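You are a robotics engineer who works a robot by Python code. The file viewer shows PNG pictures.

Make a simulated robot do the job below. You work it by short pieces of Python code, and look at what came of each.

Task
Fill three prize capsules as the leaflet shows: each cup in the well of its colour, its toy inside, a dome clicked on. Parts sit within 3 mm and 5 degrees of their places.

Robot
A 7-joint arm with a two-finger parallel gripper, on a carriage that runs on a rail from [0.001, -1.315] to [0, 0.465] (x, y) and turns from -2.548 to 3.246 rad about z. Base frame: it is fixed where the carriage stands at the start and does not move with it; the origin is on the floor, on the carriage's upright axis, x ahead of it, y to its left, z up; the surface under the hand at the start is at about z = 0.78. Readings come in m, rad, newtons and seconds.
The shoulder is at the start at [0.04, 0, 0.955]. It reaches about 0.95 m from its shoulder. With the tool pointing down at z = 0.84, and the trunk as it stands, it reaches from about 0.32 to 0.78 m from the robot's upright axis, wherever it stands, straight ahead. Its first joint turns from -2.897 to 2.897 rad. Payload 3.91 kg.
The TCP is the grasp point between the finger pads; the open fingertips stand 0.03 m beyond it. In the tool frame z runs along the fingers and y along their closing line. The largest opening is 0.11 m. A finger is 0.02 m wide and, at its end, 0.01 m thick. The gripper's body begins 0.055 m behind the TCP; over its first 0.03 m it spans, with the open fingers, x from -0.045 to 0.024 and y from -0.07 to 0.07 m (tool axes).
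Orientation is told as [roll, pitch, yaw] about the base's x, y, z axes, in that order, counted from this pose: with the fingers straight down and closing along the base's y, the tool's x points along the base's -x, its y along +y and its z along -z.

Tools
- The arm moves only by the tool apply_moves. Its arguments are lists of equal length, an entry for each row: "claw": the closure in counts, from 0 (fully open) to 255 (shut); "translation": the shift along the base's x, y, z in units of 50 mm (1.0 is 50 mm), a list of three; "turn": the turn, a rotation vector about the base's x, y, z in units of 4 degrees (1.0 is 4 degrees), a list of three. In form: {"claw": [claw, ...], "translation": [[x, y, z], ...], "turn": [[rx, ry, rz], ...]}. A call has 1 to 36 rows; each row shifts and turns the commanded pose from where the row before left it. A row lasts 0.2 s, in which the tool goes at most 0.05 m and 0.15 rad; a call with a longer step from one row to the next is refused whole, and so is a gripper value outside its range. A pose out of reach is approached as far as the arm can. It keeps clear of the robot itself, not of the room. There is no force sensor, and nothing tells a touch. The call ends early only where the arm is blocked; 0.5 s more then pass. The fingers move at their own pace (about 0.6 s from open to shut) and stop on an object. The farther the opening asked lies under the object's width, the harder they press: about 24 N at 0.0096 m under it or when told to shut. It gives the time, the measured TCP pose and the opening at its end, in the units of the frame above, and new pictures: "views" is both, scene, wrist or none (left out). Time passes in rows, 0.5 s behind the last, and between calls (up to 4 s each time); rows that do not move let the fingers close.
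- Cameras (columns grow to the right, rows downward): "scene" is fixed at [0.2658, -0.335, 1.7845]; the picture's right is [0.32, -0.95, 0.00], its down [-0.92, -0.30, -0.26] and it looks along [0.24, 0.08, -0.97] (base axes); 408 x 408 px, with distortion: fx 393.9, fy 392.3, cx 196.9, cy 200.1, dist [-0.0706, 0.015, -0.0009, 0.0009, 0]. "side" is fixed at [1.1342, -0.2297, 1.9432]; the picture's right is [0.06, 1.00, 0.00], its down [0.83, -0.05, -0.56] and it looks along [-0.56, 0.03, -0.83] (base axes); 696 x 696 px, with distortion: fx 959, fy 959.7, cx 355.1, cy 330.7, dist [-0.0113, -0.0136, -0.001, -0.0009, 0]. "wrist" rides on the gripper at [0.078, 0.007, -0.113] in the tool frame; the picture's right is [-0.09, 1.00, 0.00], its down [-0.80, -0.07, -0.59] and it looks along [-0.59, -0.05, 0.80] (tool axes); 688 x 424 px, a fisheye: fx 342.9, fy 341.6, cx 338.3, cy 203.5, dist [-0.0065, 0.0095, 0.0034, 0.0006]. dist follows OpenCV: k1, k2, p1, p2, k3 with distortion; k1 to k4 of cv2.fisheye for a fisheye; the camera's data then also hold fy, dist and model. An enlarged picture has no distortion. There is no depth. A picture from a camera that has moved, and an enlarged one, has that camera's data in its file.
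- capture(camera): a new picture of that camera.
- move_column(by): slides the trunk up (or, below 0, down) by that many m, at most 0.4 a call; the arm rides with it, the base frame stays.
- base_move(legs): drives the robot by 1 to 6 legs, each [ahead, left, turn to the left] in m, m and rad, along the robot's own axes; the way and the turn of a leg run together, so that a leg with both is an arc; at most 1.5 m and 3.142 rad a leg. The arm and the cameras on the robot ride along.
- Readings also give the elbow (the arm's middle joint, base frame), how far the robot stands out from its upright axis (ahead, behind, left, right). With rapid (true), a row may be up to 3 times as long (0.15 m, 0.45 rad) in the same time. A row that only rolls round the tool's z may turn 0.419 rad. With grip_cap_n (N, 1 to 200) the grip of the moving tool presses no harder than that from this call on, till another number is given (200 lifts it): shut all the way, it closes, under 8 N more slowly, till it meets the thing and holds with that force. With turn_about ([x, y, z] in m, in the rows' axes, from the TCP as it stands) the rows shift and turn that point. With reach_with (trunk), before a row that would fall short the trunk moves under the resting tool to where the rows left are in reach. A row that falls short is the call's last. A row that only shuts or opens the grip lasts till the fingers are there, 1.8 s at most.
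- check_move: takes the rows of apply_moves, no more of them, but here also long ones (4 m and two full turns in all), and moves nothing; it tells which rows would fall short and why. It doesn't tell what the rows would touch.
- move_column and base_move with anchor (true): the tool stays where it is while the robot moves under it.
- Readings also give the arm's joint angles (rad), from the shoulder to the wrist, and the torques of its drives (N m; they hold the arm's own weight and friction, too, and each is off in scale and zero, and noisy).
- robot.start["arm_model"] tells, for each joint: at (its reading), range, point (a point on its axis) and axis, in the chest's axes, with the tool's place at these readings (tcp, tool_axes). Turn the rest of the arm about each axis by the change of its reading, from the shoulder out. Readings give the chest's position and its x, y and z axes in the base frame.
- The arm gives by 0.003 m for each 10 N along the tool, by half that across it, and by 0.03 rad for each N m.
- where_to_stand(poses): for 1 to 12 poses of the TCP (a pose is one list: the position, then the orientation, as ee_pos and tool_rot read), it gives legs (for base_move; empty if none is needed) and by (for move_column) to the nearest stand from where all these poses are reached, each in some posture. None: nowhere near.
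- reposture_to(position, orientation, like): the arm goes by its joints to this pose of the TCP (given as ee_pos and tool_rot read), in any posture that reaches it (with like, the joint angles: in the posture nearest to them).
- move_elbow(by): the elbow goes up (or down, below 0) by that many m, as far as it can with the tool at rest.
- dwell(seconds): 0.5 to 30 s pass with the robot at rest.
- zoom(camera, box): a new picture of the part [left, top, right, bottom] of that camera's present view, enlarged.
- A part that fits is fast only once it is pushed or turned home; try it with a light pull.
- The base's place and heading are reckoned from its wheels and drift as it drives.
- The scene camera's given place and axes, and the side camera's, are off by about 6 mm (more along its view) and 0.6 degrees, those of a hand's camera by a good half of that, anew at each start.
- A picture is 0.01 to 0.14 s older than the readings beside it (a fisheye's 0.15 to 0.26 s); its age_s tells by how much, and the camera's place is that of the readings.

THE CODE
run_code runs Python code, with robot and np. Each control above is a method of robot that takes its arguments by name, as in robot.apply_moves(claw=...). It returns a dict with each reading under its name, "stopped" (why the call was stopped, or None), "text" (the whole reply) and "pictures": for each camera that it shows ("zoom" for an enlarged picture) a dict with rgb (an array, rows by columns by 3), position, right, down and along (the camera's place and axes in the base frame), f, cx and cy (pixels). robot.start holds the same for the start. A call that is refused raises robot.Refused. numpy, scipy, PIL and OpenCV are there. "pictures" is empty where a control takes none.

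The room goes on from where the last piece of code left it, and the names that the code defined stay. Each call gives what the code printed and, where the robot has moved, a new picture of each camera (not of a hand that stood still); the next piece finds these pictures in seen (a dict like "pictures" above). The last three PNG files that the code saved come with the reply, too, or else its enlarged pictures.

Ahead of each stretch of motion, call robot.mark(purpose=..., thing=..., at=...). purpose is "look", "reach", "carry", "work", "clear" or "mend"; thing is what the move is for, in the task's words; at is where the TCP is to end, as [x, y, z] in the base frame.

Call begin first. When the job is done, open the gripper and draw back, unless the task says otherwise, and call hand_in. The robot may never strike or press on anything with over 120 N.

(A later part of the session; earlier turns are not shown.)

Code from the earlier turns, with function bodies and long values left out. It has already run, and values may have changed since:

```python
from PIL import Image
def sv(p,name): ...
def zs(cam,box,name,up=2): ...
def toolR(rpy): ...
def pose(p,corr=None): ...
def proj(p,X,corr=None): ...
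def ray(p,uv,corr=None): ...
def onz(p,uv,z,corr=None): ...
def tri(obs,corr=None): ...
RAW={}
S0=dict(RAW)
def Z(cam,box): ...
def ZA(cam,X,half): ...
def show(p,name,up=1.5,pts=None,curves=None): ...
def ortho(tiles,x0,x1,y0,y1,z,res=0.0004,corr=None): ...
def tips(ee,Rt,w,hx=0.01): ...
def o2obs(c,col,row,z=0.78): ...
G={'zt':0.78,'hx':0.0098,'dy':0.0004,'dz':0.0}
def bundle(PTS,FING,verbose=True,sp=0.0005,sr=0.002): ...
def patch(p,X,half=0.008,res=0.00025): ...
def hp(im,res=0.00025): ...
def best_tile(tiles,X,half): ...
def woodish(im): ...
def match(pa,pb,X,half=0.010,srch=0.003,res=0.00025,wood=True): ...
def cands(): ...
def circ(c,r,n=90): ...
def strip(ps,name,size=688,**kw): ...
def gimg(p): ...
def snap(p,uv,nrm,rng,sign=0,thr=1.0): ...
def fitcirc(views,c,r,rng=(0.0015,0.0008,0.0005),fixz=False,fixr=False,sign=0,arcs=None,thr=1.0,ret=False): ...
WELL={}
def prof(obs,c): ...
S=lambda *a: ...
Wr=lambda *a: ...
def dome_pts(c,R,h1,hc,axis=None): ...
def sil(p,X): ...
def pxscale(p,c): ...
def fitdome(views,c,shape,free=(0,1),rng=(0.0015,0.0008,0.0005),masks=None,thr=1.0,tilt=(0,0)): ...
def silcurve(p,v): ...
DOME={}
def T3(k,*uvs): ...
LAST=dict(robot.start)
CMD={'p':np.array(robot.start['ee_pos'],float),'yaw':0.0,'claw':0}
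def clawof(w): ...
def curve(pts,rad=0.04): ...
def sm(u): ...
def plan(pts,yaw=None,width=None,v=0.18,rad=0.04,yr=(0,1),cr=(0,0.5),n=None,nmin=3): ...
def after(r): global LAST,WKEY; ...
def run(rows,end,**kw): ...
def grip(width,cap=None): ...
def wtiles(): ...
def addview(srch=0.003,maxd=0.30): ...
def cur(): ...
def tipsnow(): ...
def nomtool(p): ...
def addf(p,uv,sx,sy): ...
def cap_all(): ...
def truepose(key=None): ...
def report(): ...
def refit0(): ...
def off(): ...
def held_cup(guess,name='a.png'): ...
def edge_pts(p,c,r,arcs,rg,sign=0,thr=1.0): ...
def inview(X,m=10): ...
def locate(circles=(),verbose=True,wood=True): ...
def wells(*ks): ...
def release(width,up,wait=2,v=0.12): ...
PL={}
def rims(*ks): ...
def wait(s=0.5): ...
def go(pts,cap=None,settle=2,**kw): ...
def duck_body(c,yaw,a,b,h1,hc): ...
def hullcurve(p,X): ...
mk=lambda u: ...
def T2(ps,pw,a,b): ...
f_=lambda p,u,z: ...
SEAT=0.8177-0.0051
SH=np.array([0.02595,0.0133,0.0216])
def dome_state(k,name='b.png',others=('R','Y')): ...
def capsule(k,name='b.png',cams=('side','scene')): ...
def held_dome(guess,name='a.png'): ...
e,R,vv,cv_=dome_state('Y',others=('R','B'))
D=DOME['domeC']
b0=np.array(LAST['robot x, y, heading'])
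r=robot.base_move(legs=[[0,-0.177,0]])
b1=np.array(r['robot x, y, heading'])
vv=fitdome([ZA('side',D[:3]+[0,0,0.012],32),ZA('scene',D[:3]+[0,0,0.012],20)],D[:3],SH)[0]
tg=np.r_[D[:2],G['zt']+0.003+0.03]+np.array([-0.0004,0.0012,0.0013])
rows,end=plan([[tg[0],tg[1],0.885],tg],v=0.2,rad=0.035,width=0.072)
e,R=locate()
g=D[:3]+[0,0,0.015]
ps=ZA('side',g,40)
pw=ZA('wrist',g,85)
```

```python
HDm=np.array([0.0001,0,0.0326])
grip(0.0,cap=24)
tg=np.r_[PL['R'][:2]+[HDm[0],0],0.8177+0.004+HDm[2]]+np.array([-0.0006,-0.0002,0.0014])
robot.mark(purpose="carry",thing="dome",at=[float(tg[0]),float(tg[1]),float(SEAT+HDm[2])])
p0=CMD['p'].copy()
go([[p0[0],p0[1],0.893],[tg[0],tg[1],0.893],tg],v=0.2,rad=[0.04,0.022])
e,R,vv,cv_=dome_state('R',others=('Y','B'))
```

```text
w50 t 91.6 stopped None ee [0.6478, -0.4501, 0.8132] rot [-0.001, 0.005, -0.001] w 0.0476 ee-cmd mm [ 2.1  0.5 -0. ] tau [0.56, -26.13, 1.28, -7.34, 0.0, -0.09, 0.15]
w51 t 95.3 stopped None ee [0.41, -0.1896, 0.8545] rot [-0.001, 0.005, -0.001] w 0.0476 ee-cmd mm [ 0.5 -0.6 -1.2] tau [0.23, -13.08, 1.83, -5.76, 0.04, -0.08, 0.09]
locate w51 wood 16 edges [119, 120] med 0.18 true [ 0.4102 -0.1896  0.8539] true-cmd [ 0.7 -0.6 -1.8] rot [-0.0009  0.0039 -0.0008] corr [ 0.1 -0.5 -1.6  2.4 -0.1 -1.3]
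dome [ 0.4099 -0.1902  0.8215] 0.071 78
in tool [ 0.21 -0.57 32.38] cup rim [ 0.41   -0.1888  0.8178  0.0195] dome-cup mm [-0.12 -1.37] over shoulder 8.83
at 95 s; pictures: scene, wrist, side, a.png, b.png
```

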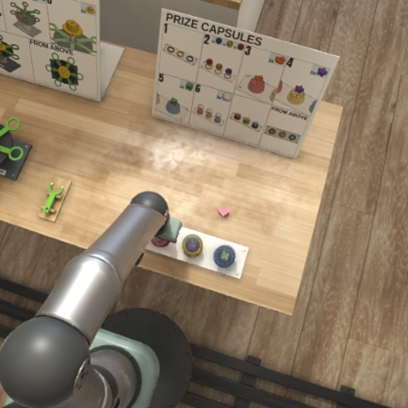

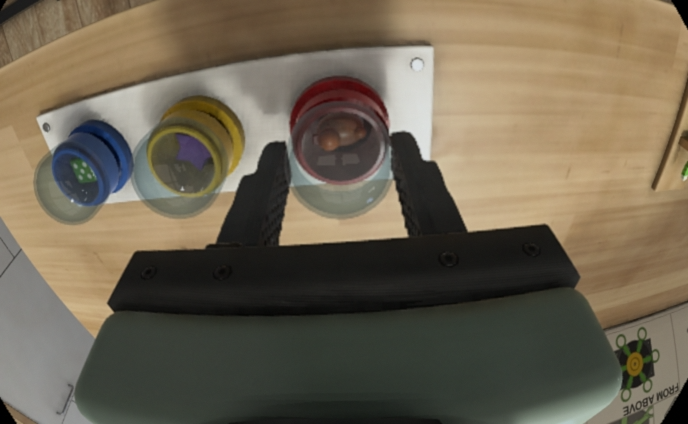

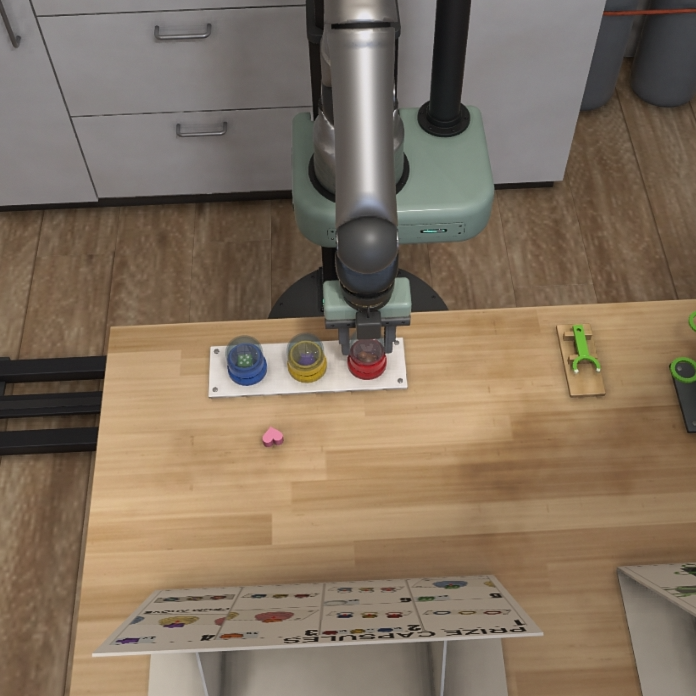

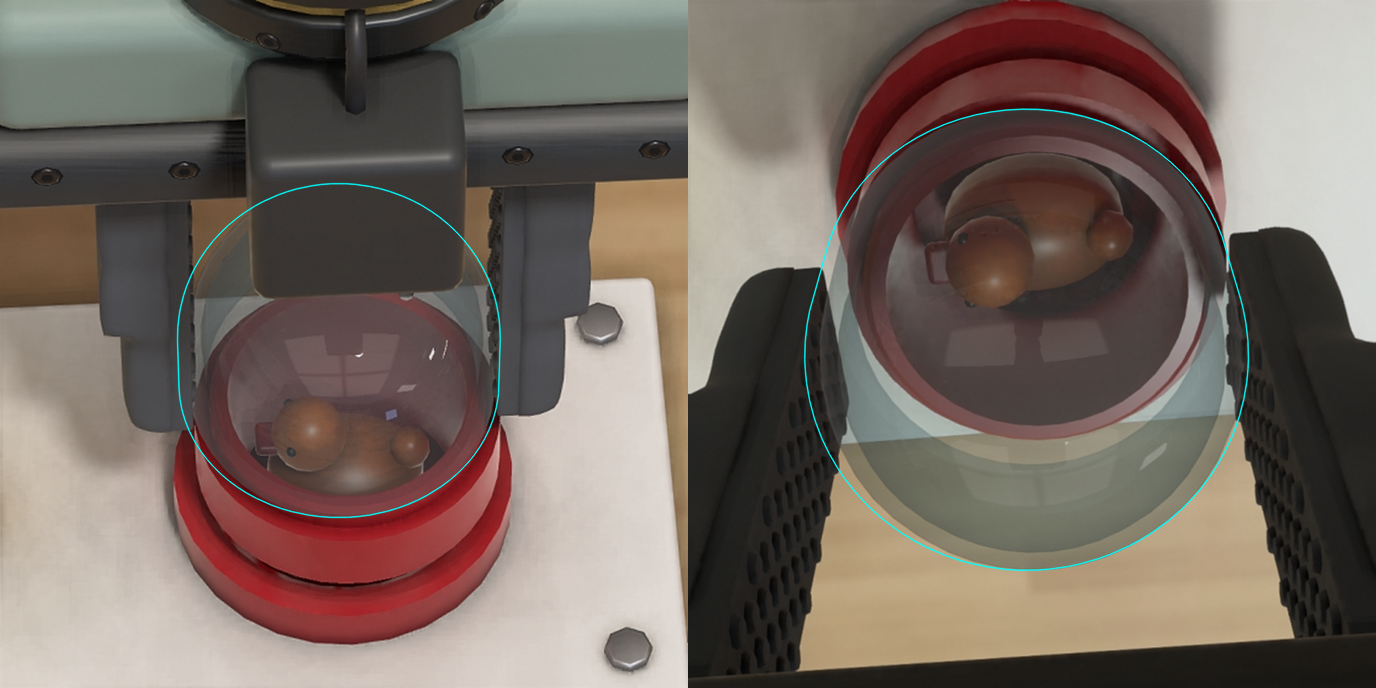

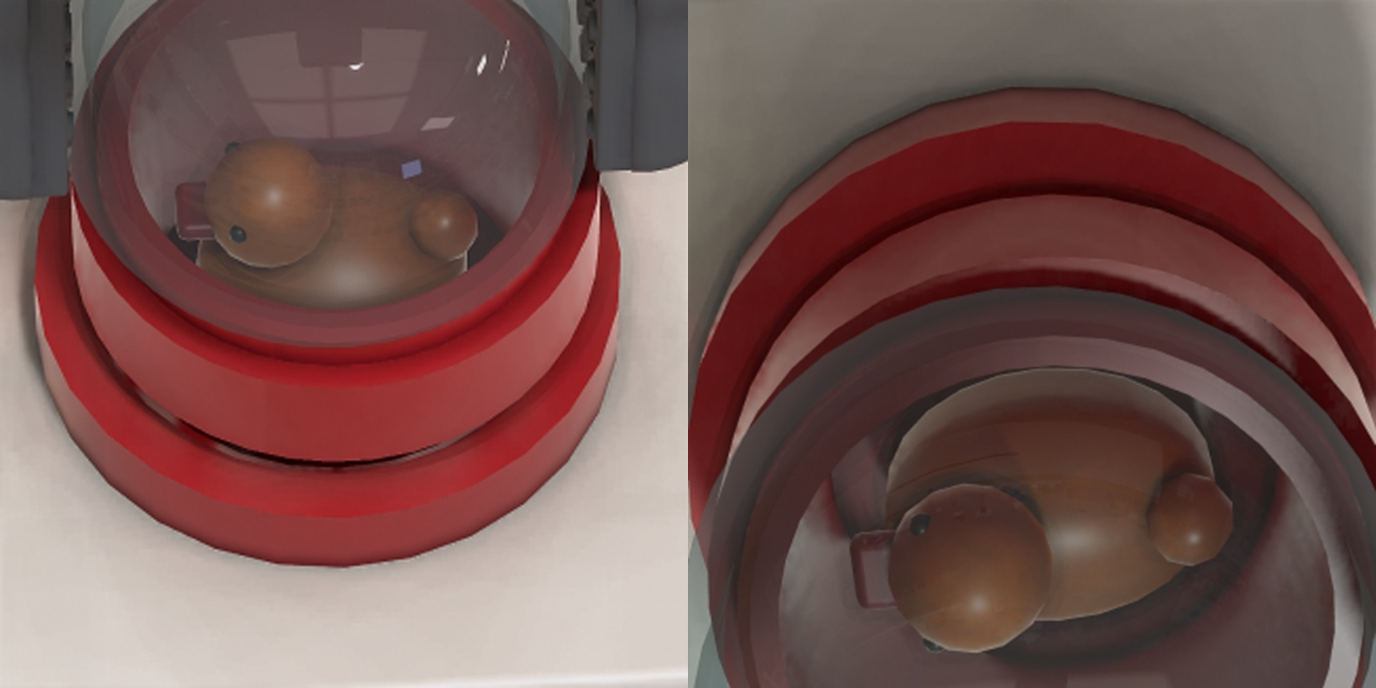

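```python
HDm=np.array([0.0002,0,0.0324])
p0=CMD['p'].copy()
go([p0+[-0.0001,0.0007,-0.0025],p0+[-0.0001,0.0007,-0.0088]],v=0.02,rad=0.002)
e,R,vv,cv_=dome_state('R',others=('Y','B'))
```

```text
w52 t 96.4 stopped None ee [0.4083, -0.1888, 0.8499] rot [-0.001, 0.003, -0.001] w 0.0476 ee-cmd mm [-1.1 -0.5  3. ] tau [0.17, -10.39, 1.68, -4.19, 0.03, -0.28, 0.13]
locate w52 wood 16 edges [119, 120] med 0.27 true [ 0.4103 -0.1889  0.8484] true-cmd [ 0.9 -0.6  1.5] rot [-0.0009  0.002  -0.0014] corr [-0.2 -0.4 -0.6  2.1  0.4 -0.5]
dome [ 0.4101 -0.1892  0.8158] 0.089 79
in tool [ 0.18 -0.29 32.58] cup rim [ 0.41   -0.1891  0.8178  0.0194] dome-cup mm [ 0.04 -0.09] over shoulder 3.15
at 96 s; pictures: scene, wrist, side, a.png, b.png
```

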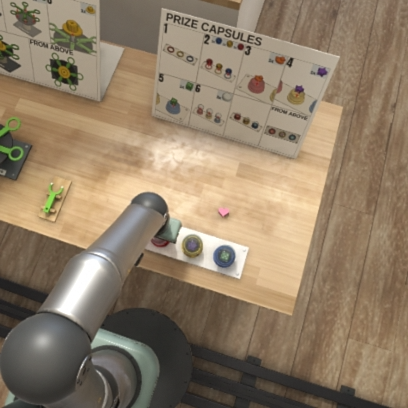

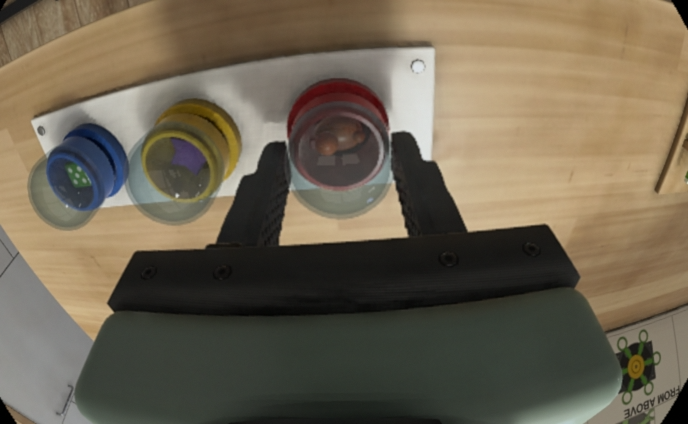

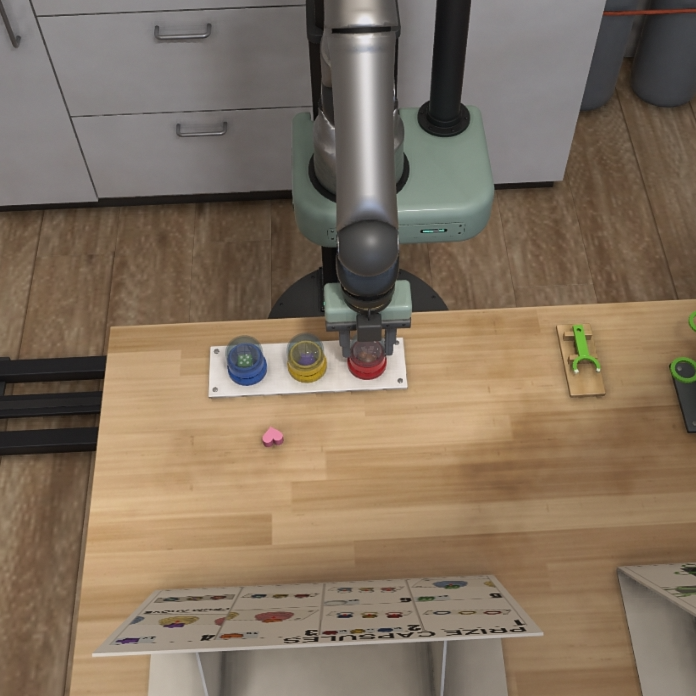

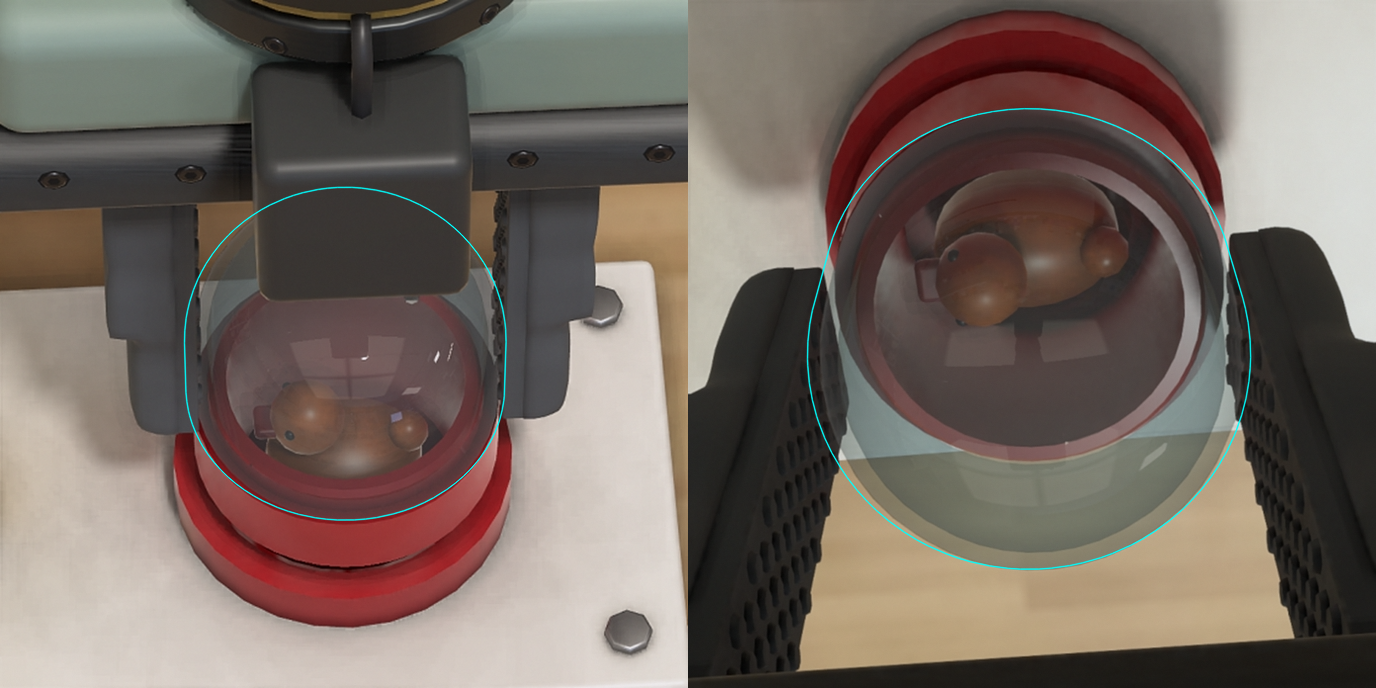

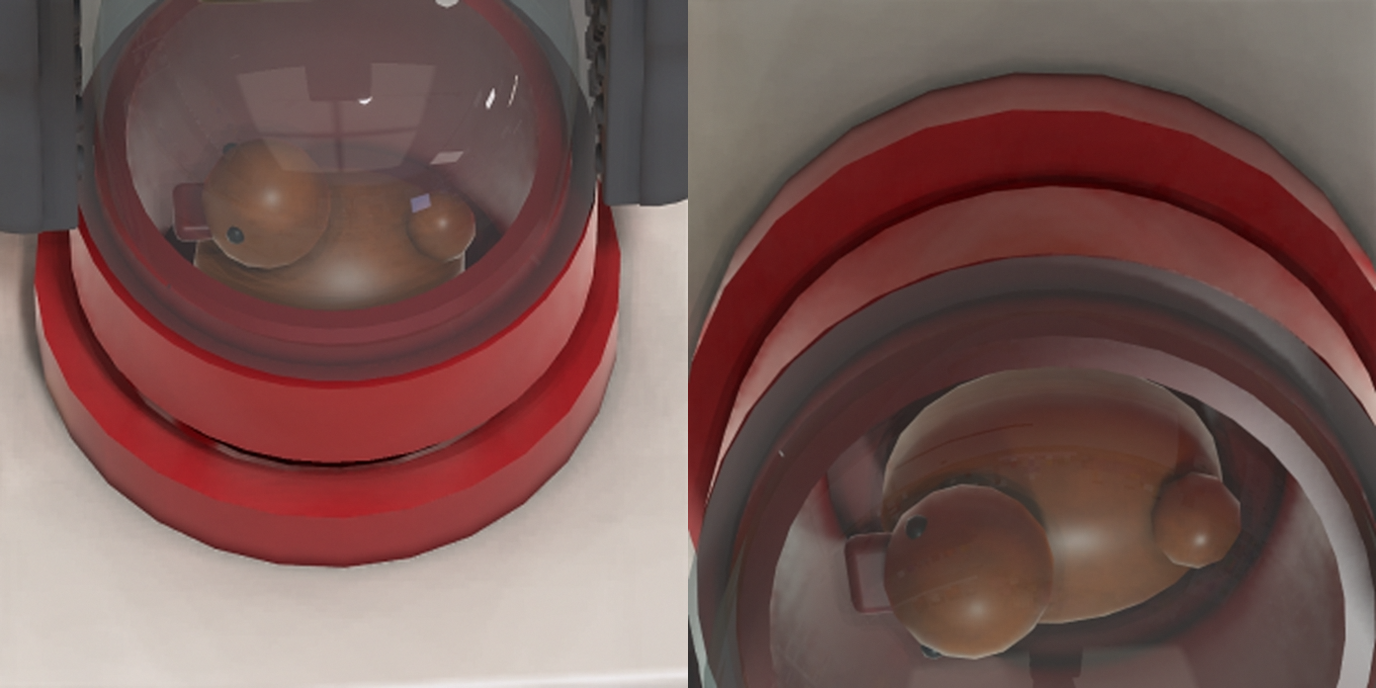

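```python
robot.mark(purpose="work",thing="dome",at=[float(e[0]),float(e[1]),float(SEAT+HDm[2])])
go([CMD['p']+[0,0,-0.0085]],v=0.01)
HDm=np.array([0.0002,0,0.0318])
e,R,vv,cv_=dome_state('R',others=('Y','B'))
```

```text
w53 t 98.1 stopped None ee [0.4106, -0.1909, 0.8464] rot [0.001, -0.002, 0.001] w 0.0475 ee-cmd mm [ 1.2 -2.6  8. ] tau [0.22, -6.12, 1.74, -1.53, -0.04, -0.41, 0.15]
locate w53 wood 15 edges [120, 118] med 0.24 true [ 0.4104 -0.1891  0.8445] true-cmd [ 1.  -0.8  6.1] rot [ 0.0005 -0.0013  0.0009] corr [ 0.3 -0.6 -0.7 -0.9  1.6 -0.4]
dome [ 0.4101 -0.1897  0.8129] 0.066 74
in tool [ 0.3  -0.65 31.66] cup rim [ 0.4101 -0.1891  0.8177  0.0194] dome-cup mm [-0.04 -0.6 ] over shoulder 0.25
at 98 s; pictures: scene, wrist, side, a.png, b.png
```

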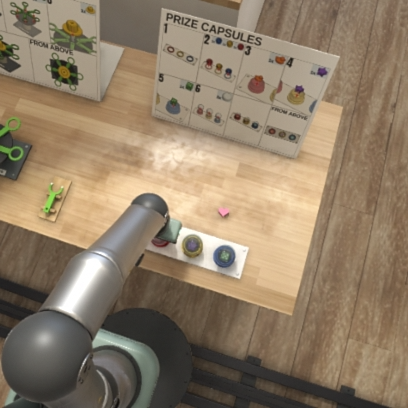

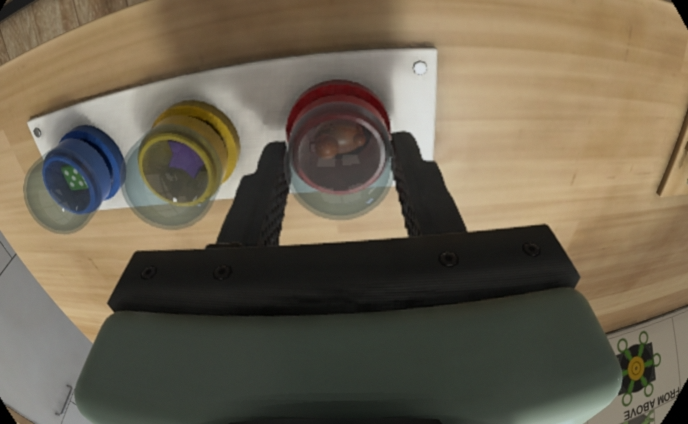

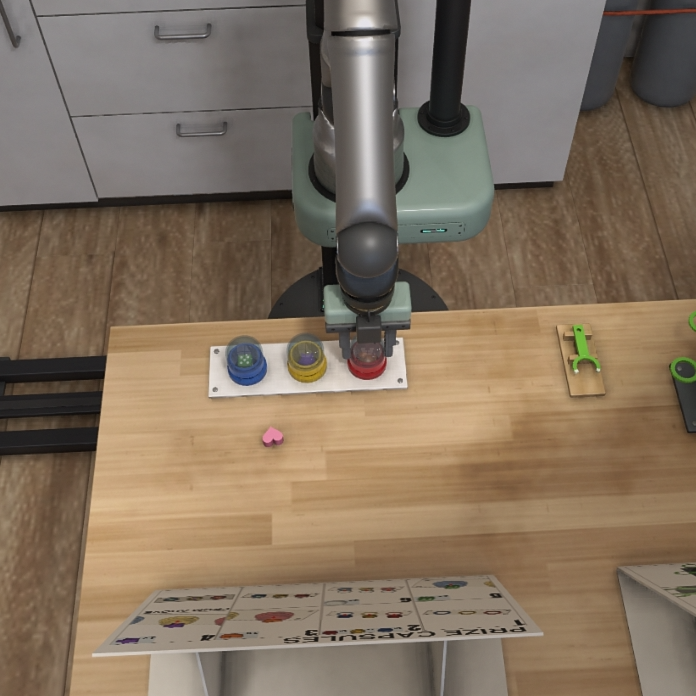

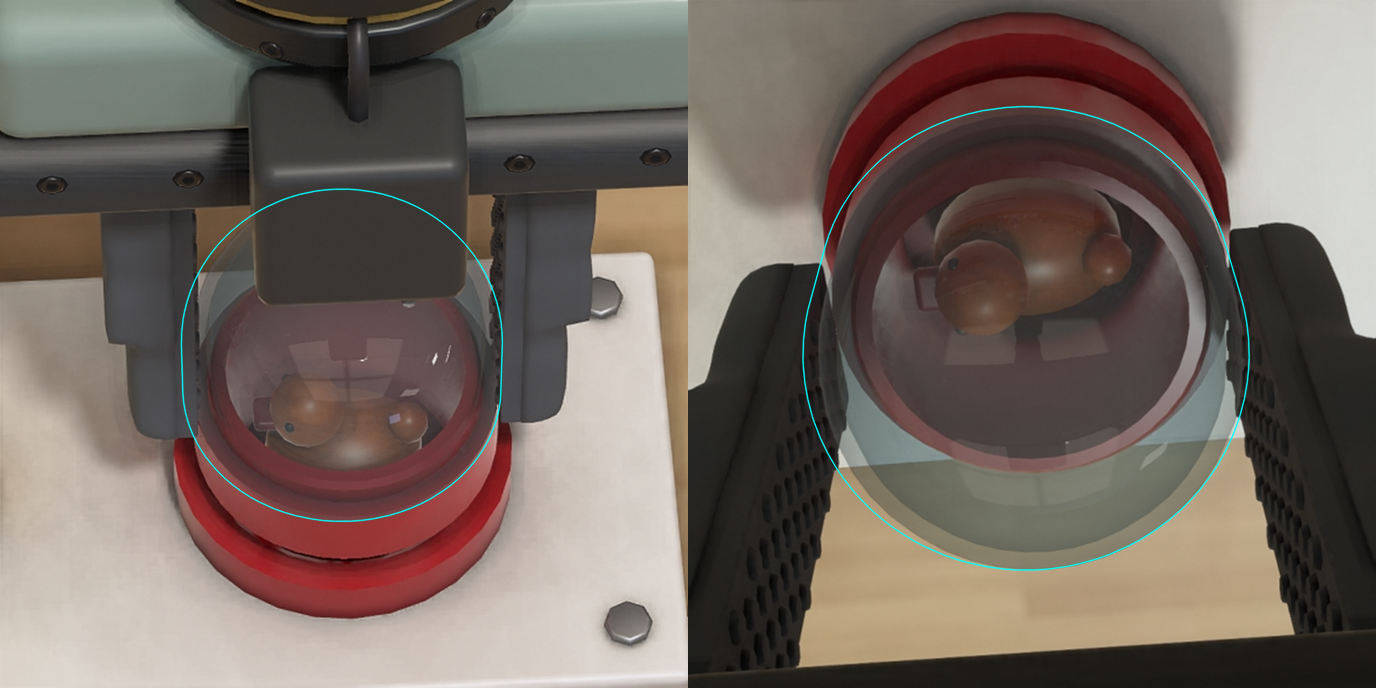

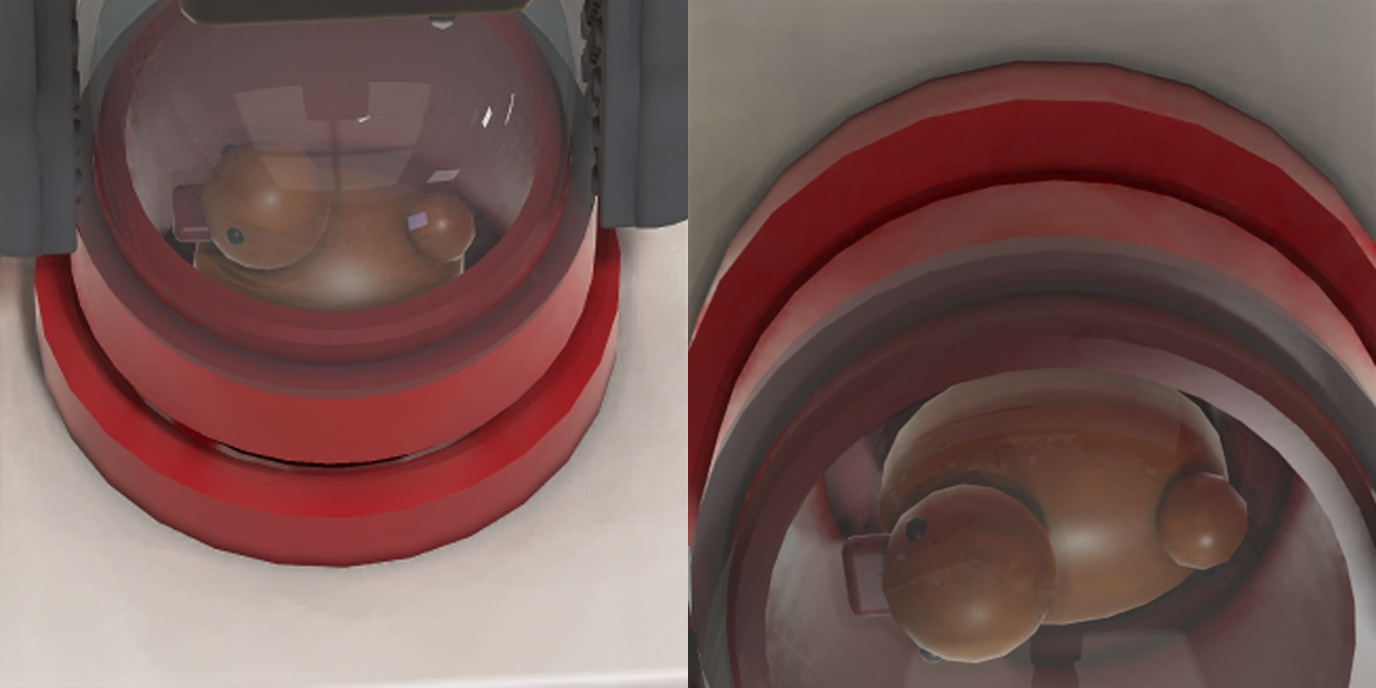

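```python
go([CMD['p']+[-0.0003,-0.0004,0.0100]],v=0.025)
PL['R'][:3]=cv_[:3]+[0,0,0.002]; HDm=np.array([0.0003,0,0.0316])
e,R,vv,cv_=dome_state('R',others=('Y','B'))
print('cup lifted mm',(cv_[2]-0.8177)*1000,'to well',((cv_[:2]-WELL['wR'][:2])*1000).round(2))
```

```text
w54 t 99.2 stopped None ee [0.4111, -0.191, 0.8488] rot [-0.003, 0.002, -0.001] w 0.0475 ee-cmd mm [ 2.  -2.3  0.4] tau [0.15, -12.29, 1.56, -5.44, 0.02, -0.13, 0.11]
locate w54 wood 16 edges [120, 119] med 0.22 true [ 0.4099 -0.1893  0.8469] true-cmd [ 0.8 -0.6 -1.5] rot [-0.0012  0.0034 -0.0012] corr [ 0.3 -1.3 -0.7  1.6 -0.9 -2.2]
dome [ 0.4096 -0.1899  0.8152] 0.077 76
in tool [ 0.26 -0.5  31.67] cup rim [ 0.4096 -0.1894  0.82    0.0194] dome-cup mm [-0.04 -0.51] over shoulder 0.32
cup lifted mm 2.3038965024713143 to well [0.23 0.34]
at 99 s; pictures: scene, wrist, side, a.png, b.png
```

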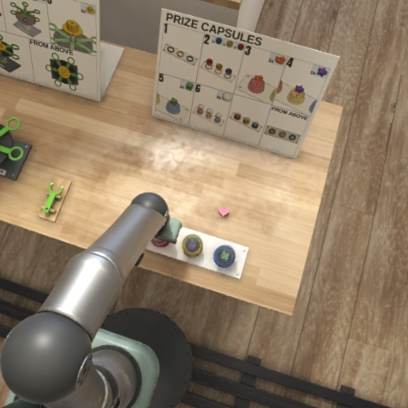

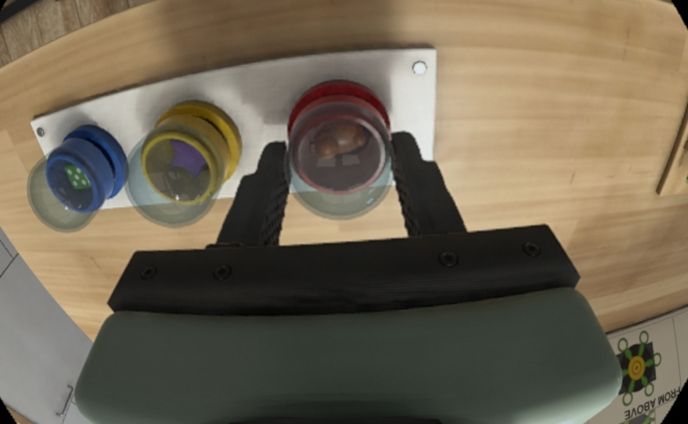

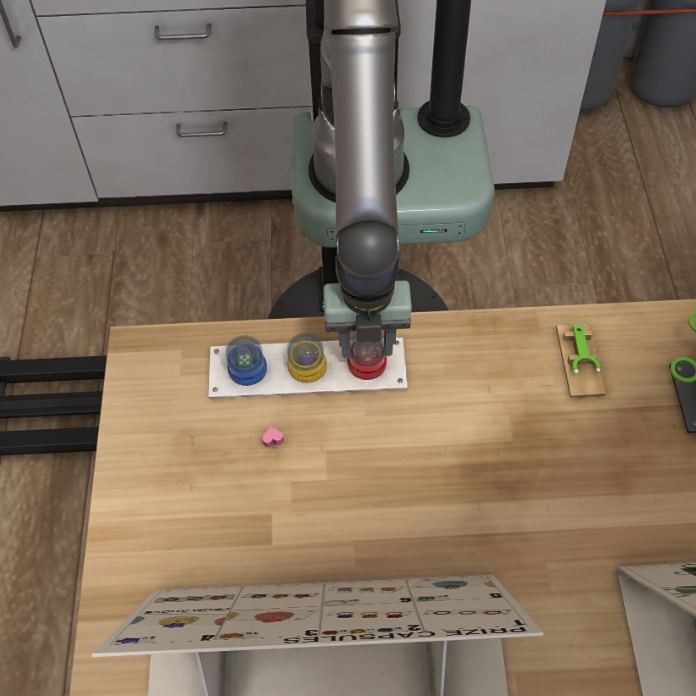

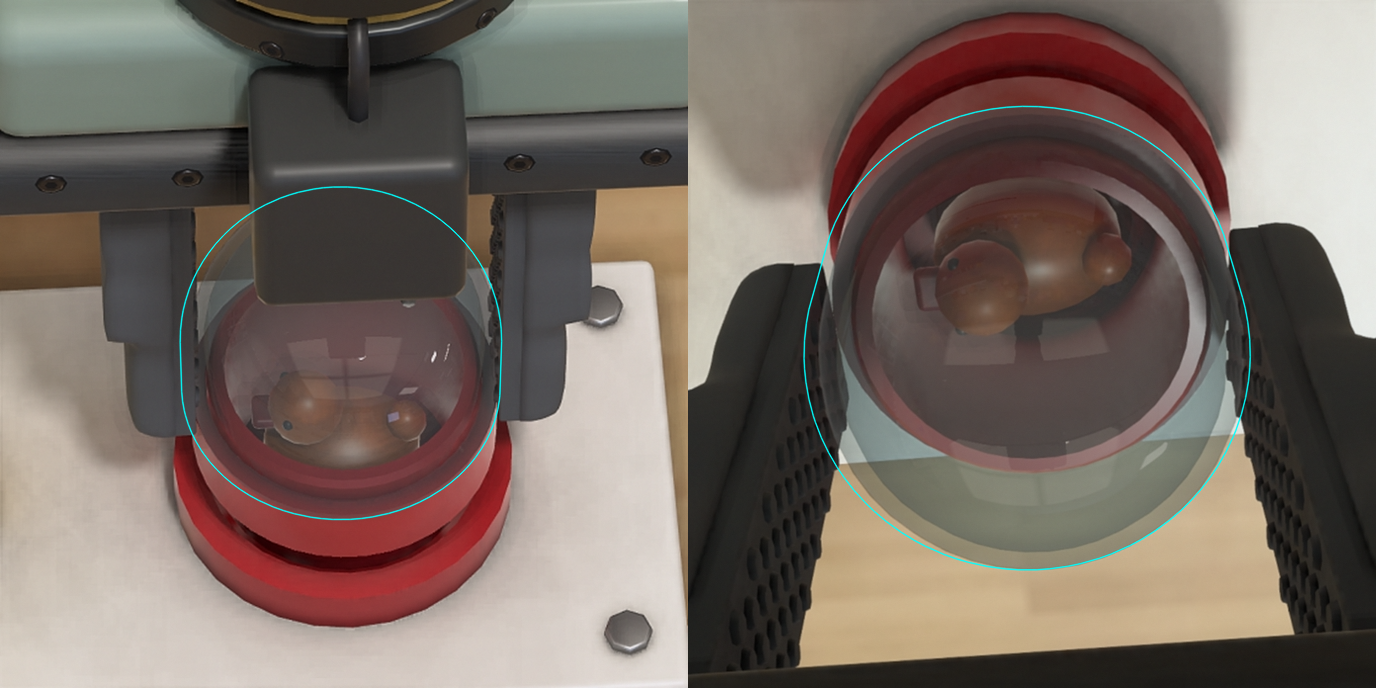

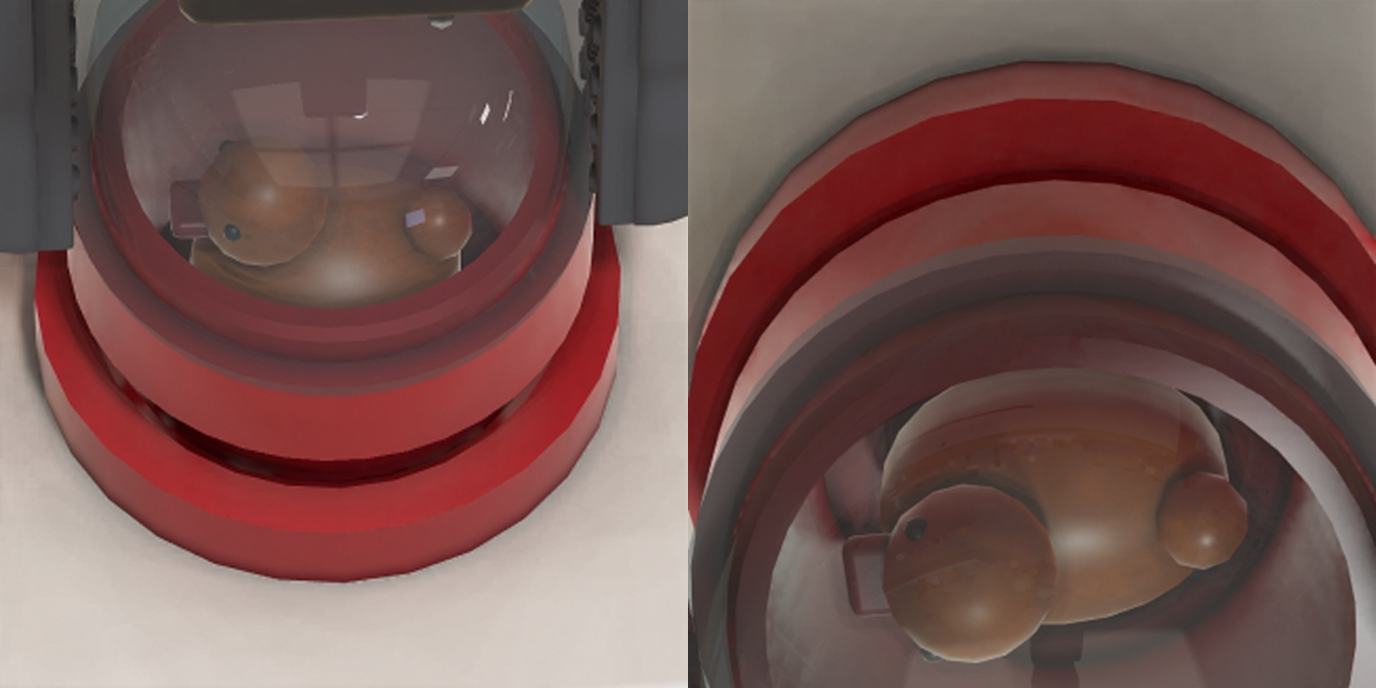

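```python
go([CMD['p']+[-0.0001,-0.0001,-0.0028]],v=0.02,settle=0)
p0=CMD['p'].copy(); fin=p0+[0.02,0.08,0.17]
robot.mark(purpose="clear",thing="prize capsules",at=[float(x) for x in fin])
CMD['claw']=clawof(0.068)
rows,end=plan([p0+[0,0,0.08],fin],v=0.18,rad=0.035,width=0.1102,cr=(0.5,0.9))
c=CMD['claw']
rows=dict(claw=[c]*2+rows['claw']+[0]*2,translation=[[0,0,0]]*2+rows['translation']+[[0,0,0]]*2,turn=[[0,0,0]]*2+rows['turn']+[[0,0,0]]*2)
run(rows,end)
cap_all()
FIN={k:capsule(k,name=None) for k in 'RYB'}
Image.fromarray(np.vstack([np.hstack([show(FIN[k][2][i],None,480/FIN[k][2][i]['rgb'].shape[0]) for k in 'RYB']) for i in (0,1)])).save('a.png')
zs('side',[190,310,430,470],'b.png',1.3)
```

```text
w55 t 100.1 stopped None ee [0.4097, -0.1897, 0.8457] rot [-0.003, 0.003, -0.001] w 0.0475 ee-cmd mm [ 0.7 -0.9  0.1] tau [0.39, -13.03, 1.76, -5.14, 0.11, -0.05, 0.08]
w56 t 102.8 stopped None ee [0.4313, -0.1112, 1.0165] rot [0.005, 0.002, -0.002] w 0.1075 ee-cmd mm [ 2.3 -2.4  0.9] tau [0.33, -11.11, 1.43, -7.51, 0.09, -0.13, 0.06]
R rim [ 0.4094 -0.1894  0.8175  0.0195] to well mm [0.05 0.29] 0.073 | dome-cup mm [ 0.04 -0.02] over shoulder 0.36 0.07
Y rim [ 0.4097 -0.2753  0.8176  0.0194] to well mm [ 0.27 -0.67] 0.056 | dome-cup mm [-0.04  0.02] over shoulder 0.21 0.058
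B rim [ 0.409  -0.3603  0.8176  0.0194] to well mm [-0.48 -0.75] 0.066 | dome-cup mm [-0.07  0.02] over shoulder 0.18 0.071
at 103 s; pictures: scene, wrist, side, a.png, b.png
```

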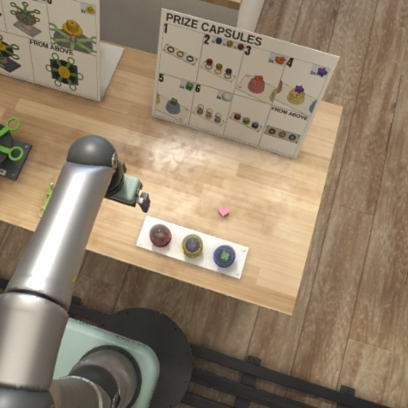

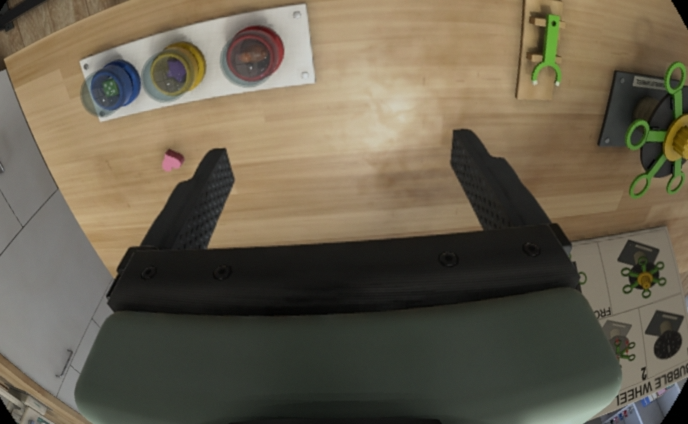

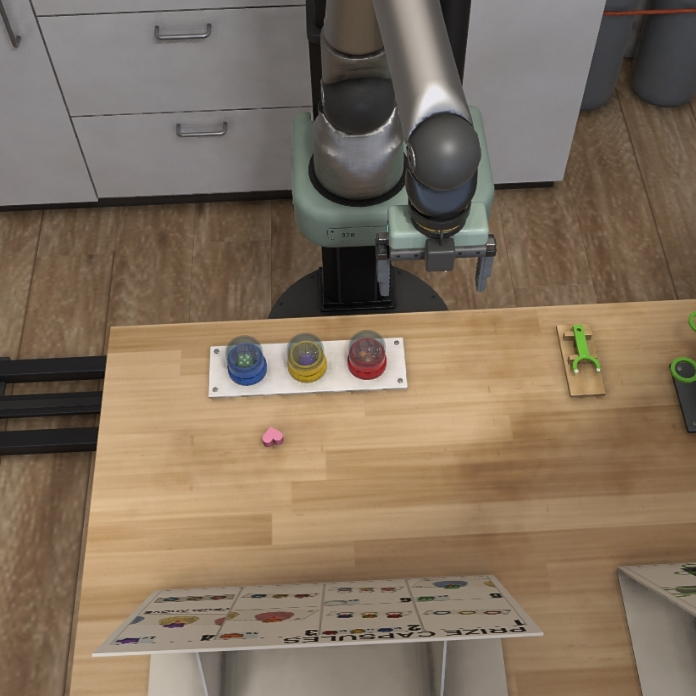

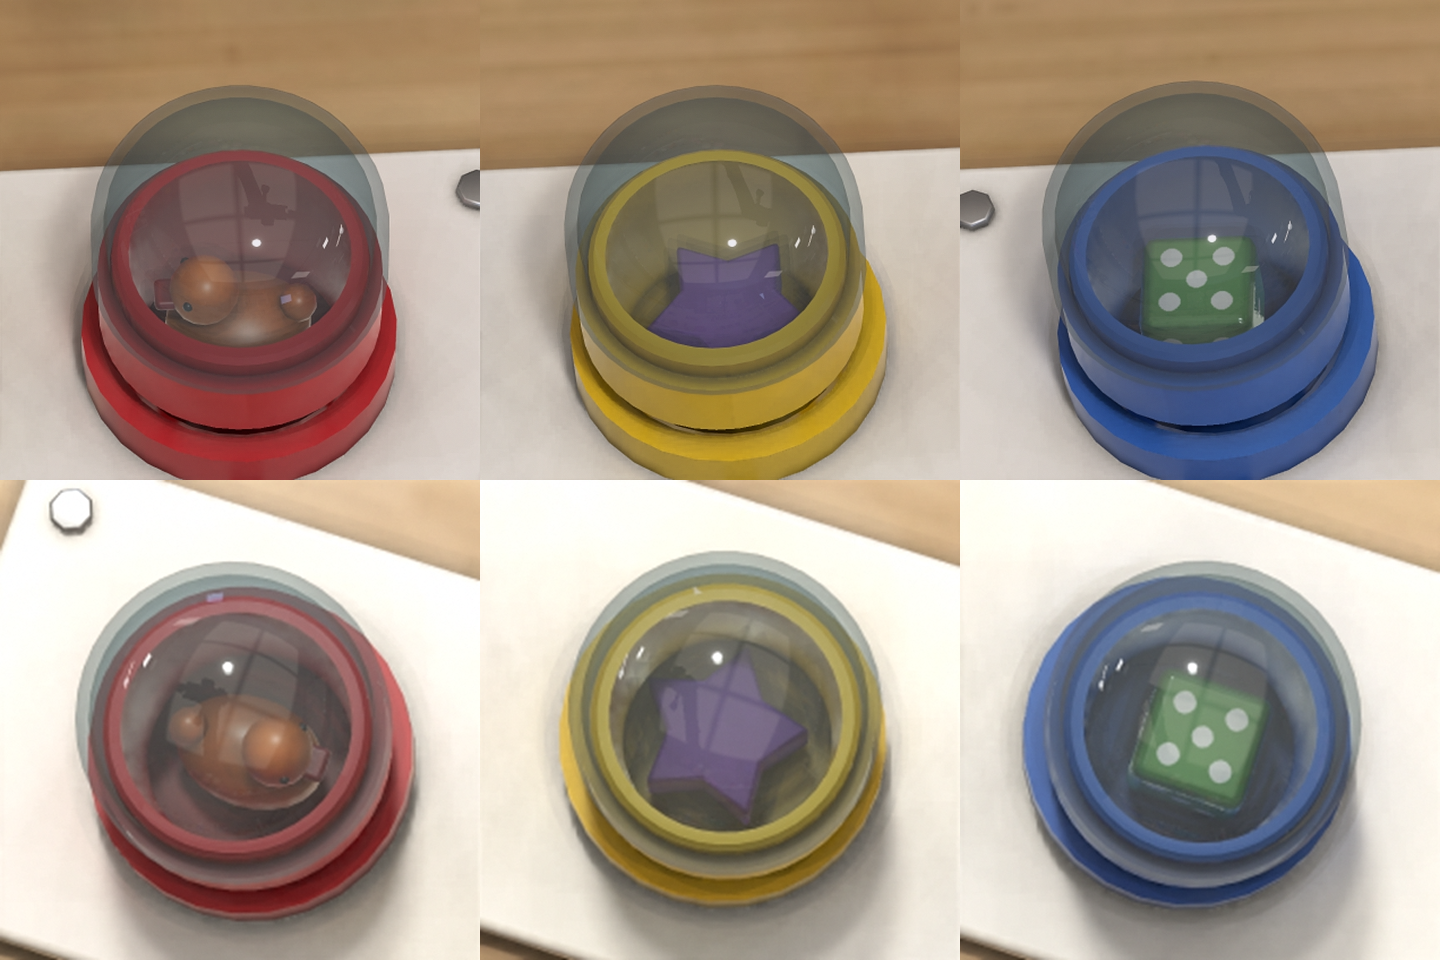

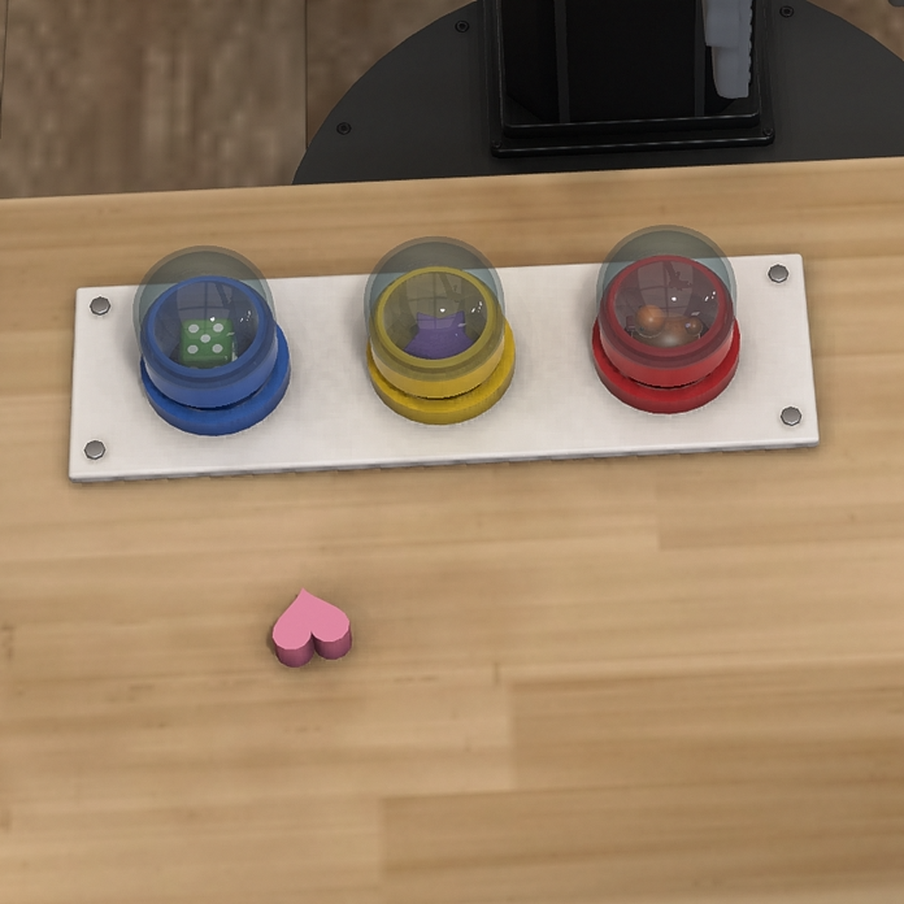

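```python
def TF(k,a,b):
    j='RYB'.index(k); obs=[]
    for p,u,r0 in zip(FIN[k][2],(a,b),(0,480)):
        obs.append((p,(np.array(u,float)-[480*j,r0]+0.5)*p['rgb'].shape[0]/480-0.5))
    return tri(obs)[0]
ang=lambda d:round(float(np.degrees(np.arctan2(d[1],d[0]))),1)
q=[TF('B',*ab) for ab in (((1171,257.5),(1220,771)),((1223,256),(1168,753.5)),((1196.5,279),(1202,736.5)),((1169,301.5),(1237,719.5)),((1221.5,300),(1184.5,702)))]
print('die',((q[2][:2]-WELL['wB'][:2])*1000).round(1),'turn',ang(q[1]-q[0]+q[4]-q[3])-90,'z',[round(x[2],4) for x in q])
h_=TF('R',(204,290),(277,754)); t_=TF('R',(297,301),(186,721)); print('duck',(((h_*0.64+t_*0.36)[:2]-WELL['wR'][:2])*1000).round(1),'heading',ang(h_-t_),h_[2]-t_[2])
a_=TF('Y',(678,248),(751,810)); b_=TF('Y',(779,244),(650,778)); print('star',((((a_+b_)/2)[:2]+[0.0121,0]-WELL['wY'][:2])*1000).round(1),'turn',ang(b_-a_)-90,a_[2],b_[2])
```

```text
die [-0.8 -1.9] turn -0.9000000000000057 z [np.float64(0.8076), np.float64(0.8075), np.float64(0.8074), np.float64(0.8075), np.float64(0.8074)]
duck [-0.2 -0.1] heading -93.9 0.0031308443077443515
star [0.7 0.5] turn 0.09999999999999432 0.8017335293539777 0.8014438887278293
at 103 s; pictures: none, as the robot has not moved
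```

```python
g=np.r_[WELL['wR'][:2],0.803]
pa=ZA('side',g,15); pb=ZA('scene',g,8)
for p in (pa,pb):
    p['rgb']=np.clip((p['rgb'].astype(float)-50)*2.0,0,255).astype(np.uint8)
strip([pa,pb],'a.png')
```

```text
at 103 s; pictures: a.png
```

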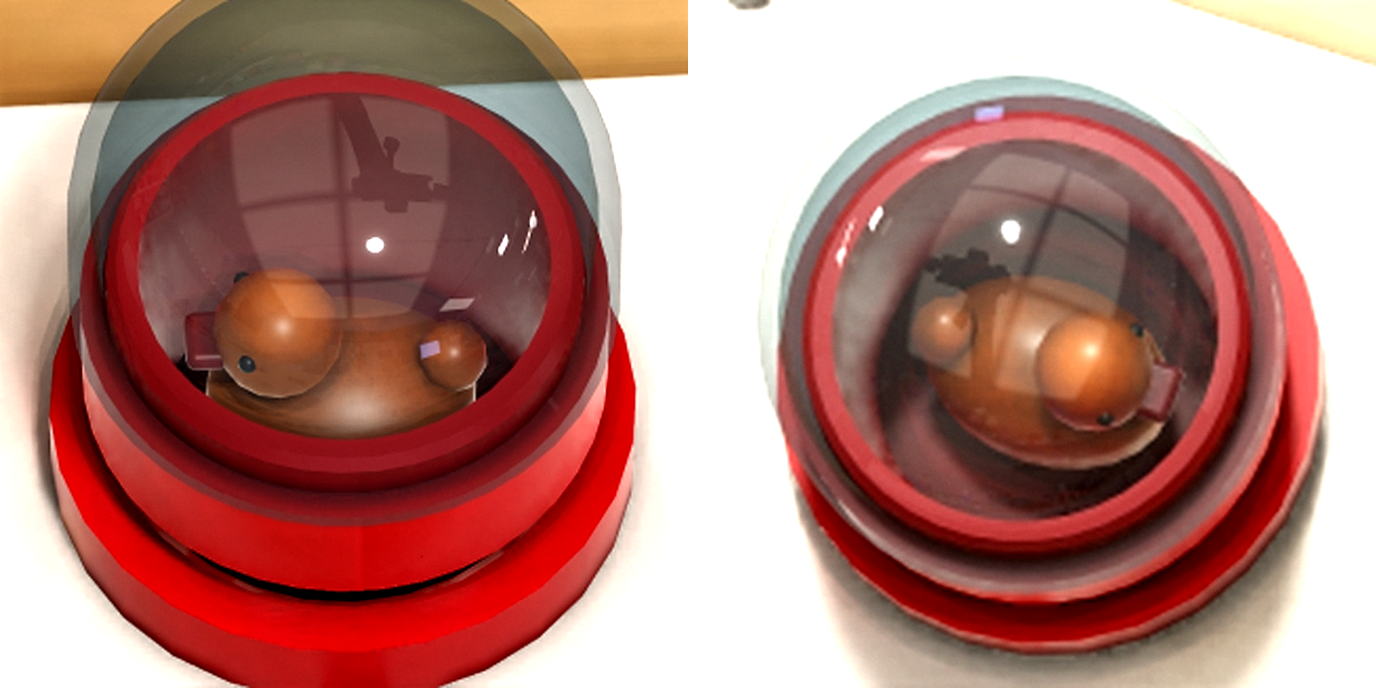

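```python
h_=T2(pa,pb,(278,333),(1093,373)); t_=T2(pa,pb,(452,355),(942,329)); e1=T2(pa,pb,(246,363),(1136,329)); e2=T2(pa,pb,(241,279),(1105,418))
print('duck',(((h_*0.64+t_*0.36)[:2]-WELL['wR'][:2])*1000).round(1),'heading',ang(h_-t_),ang((e1+e2)/2-t_),'dz',h_[2]-t_[2])
```

```text
[ 0.409  -0.1957  0.8054] 0.14
[ 0.4093 -0.179   0.8006] 0.03
[ 0.4142 -0.1989  0.8085] 0.05
[ 0.4046 -0.1989  0.8084] 0.05
duck [-0.3 -0. ] heading -91.0 -89.7 dz 0.004803393942650169
at 103 s; pictures: none, as the robot has not moved
```

Request:
hand_in()

```text
Handed in.
```

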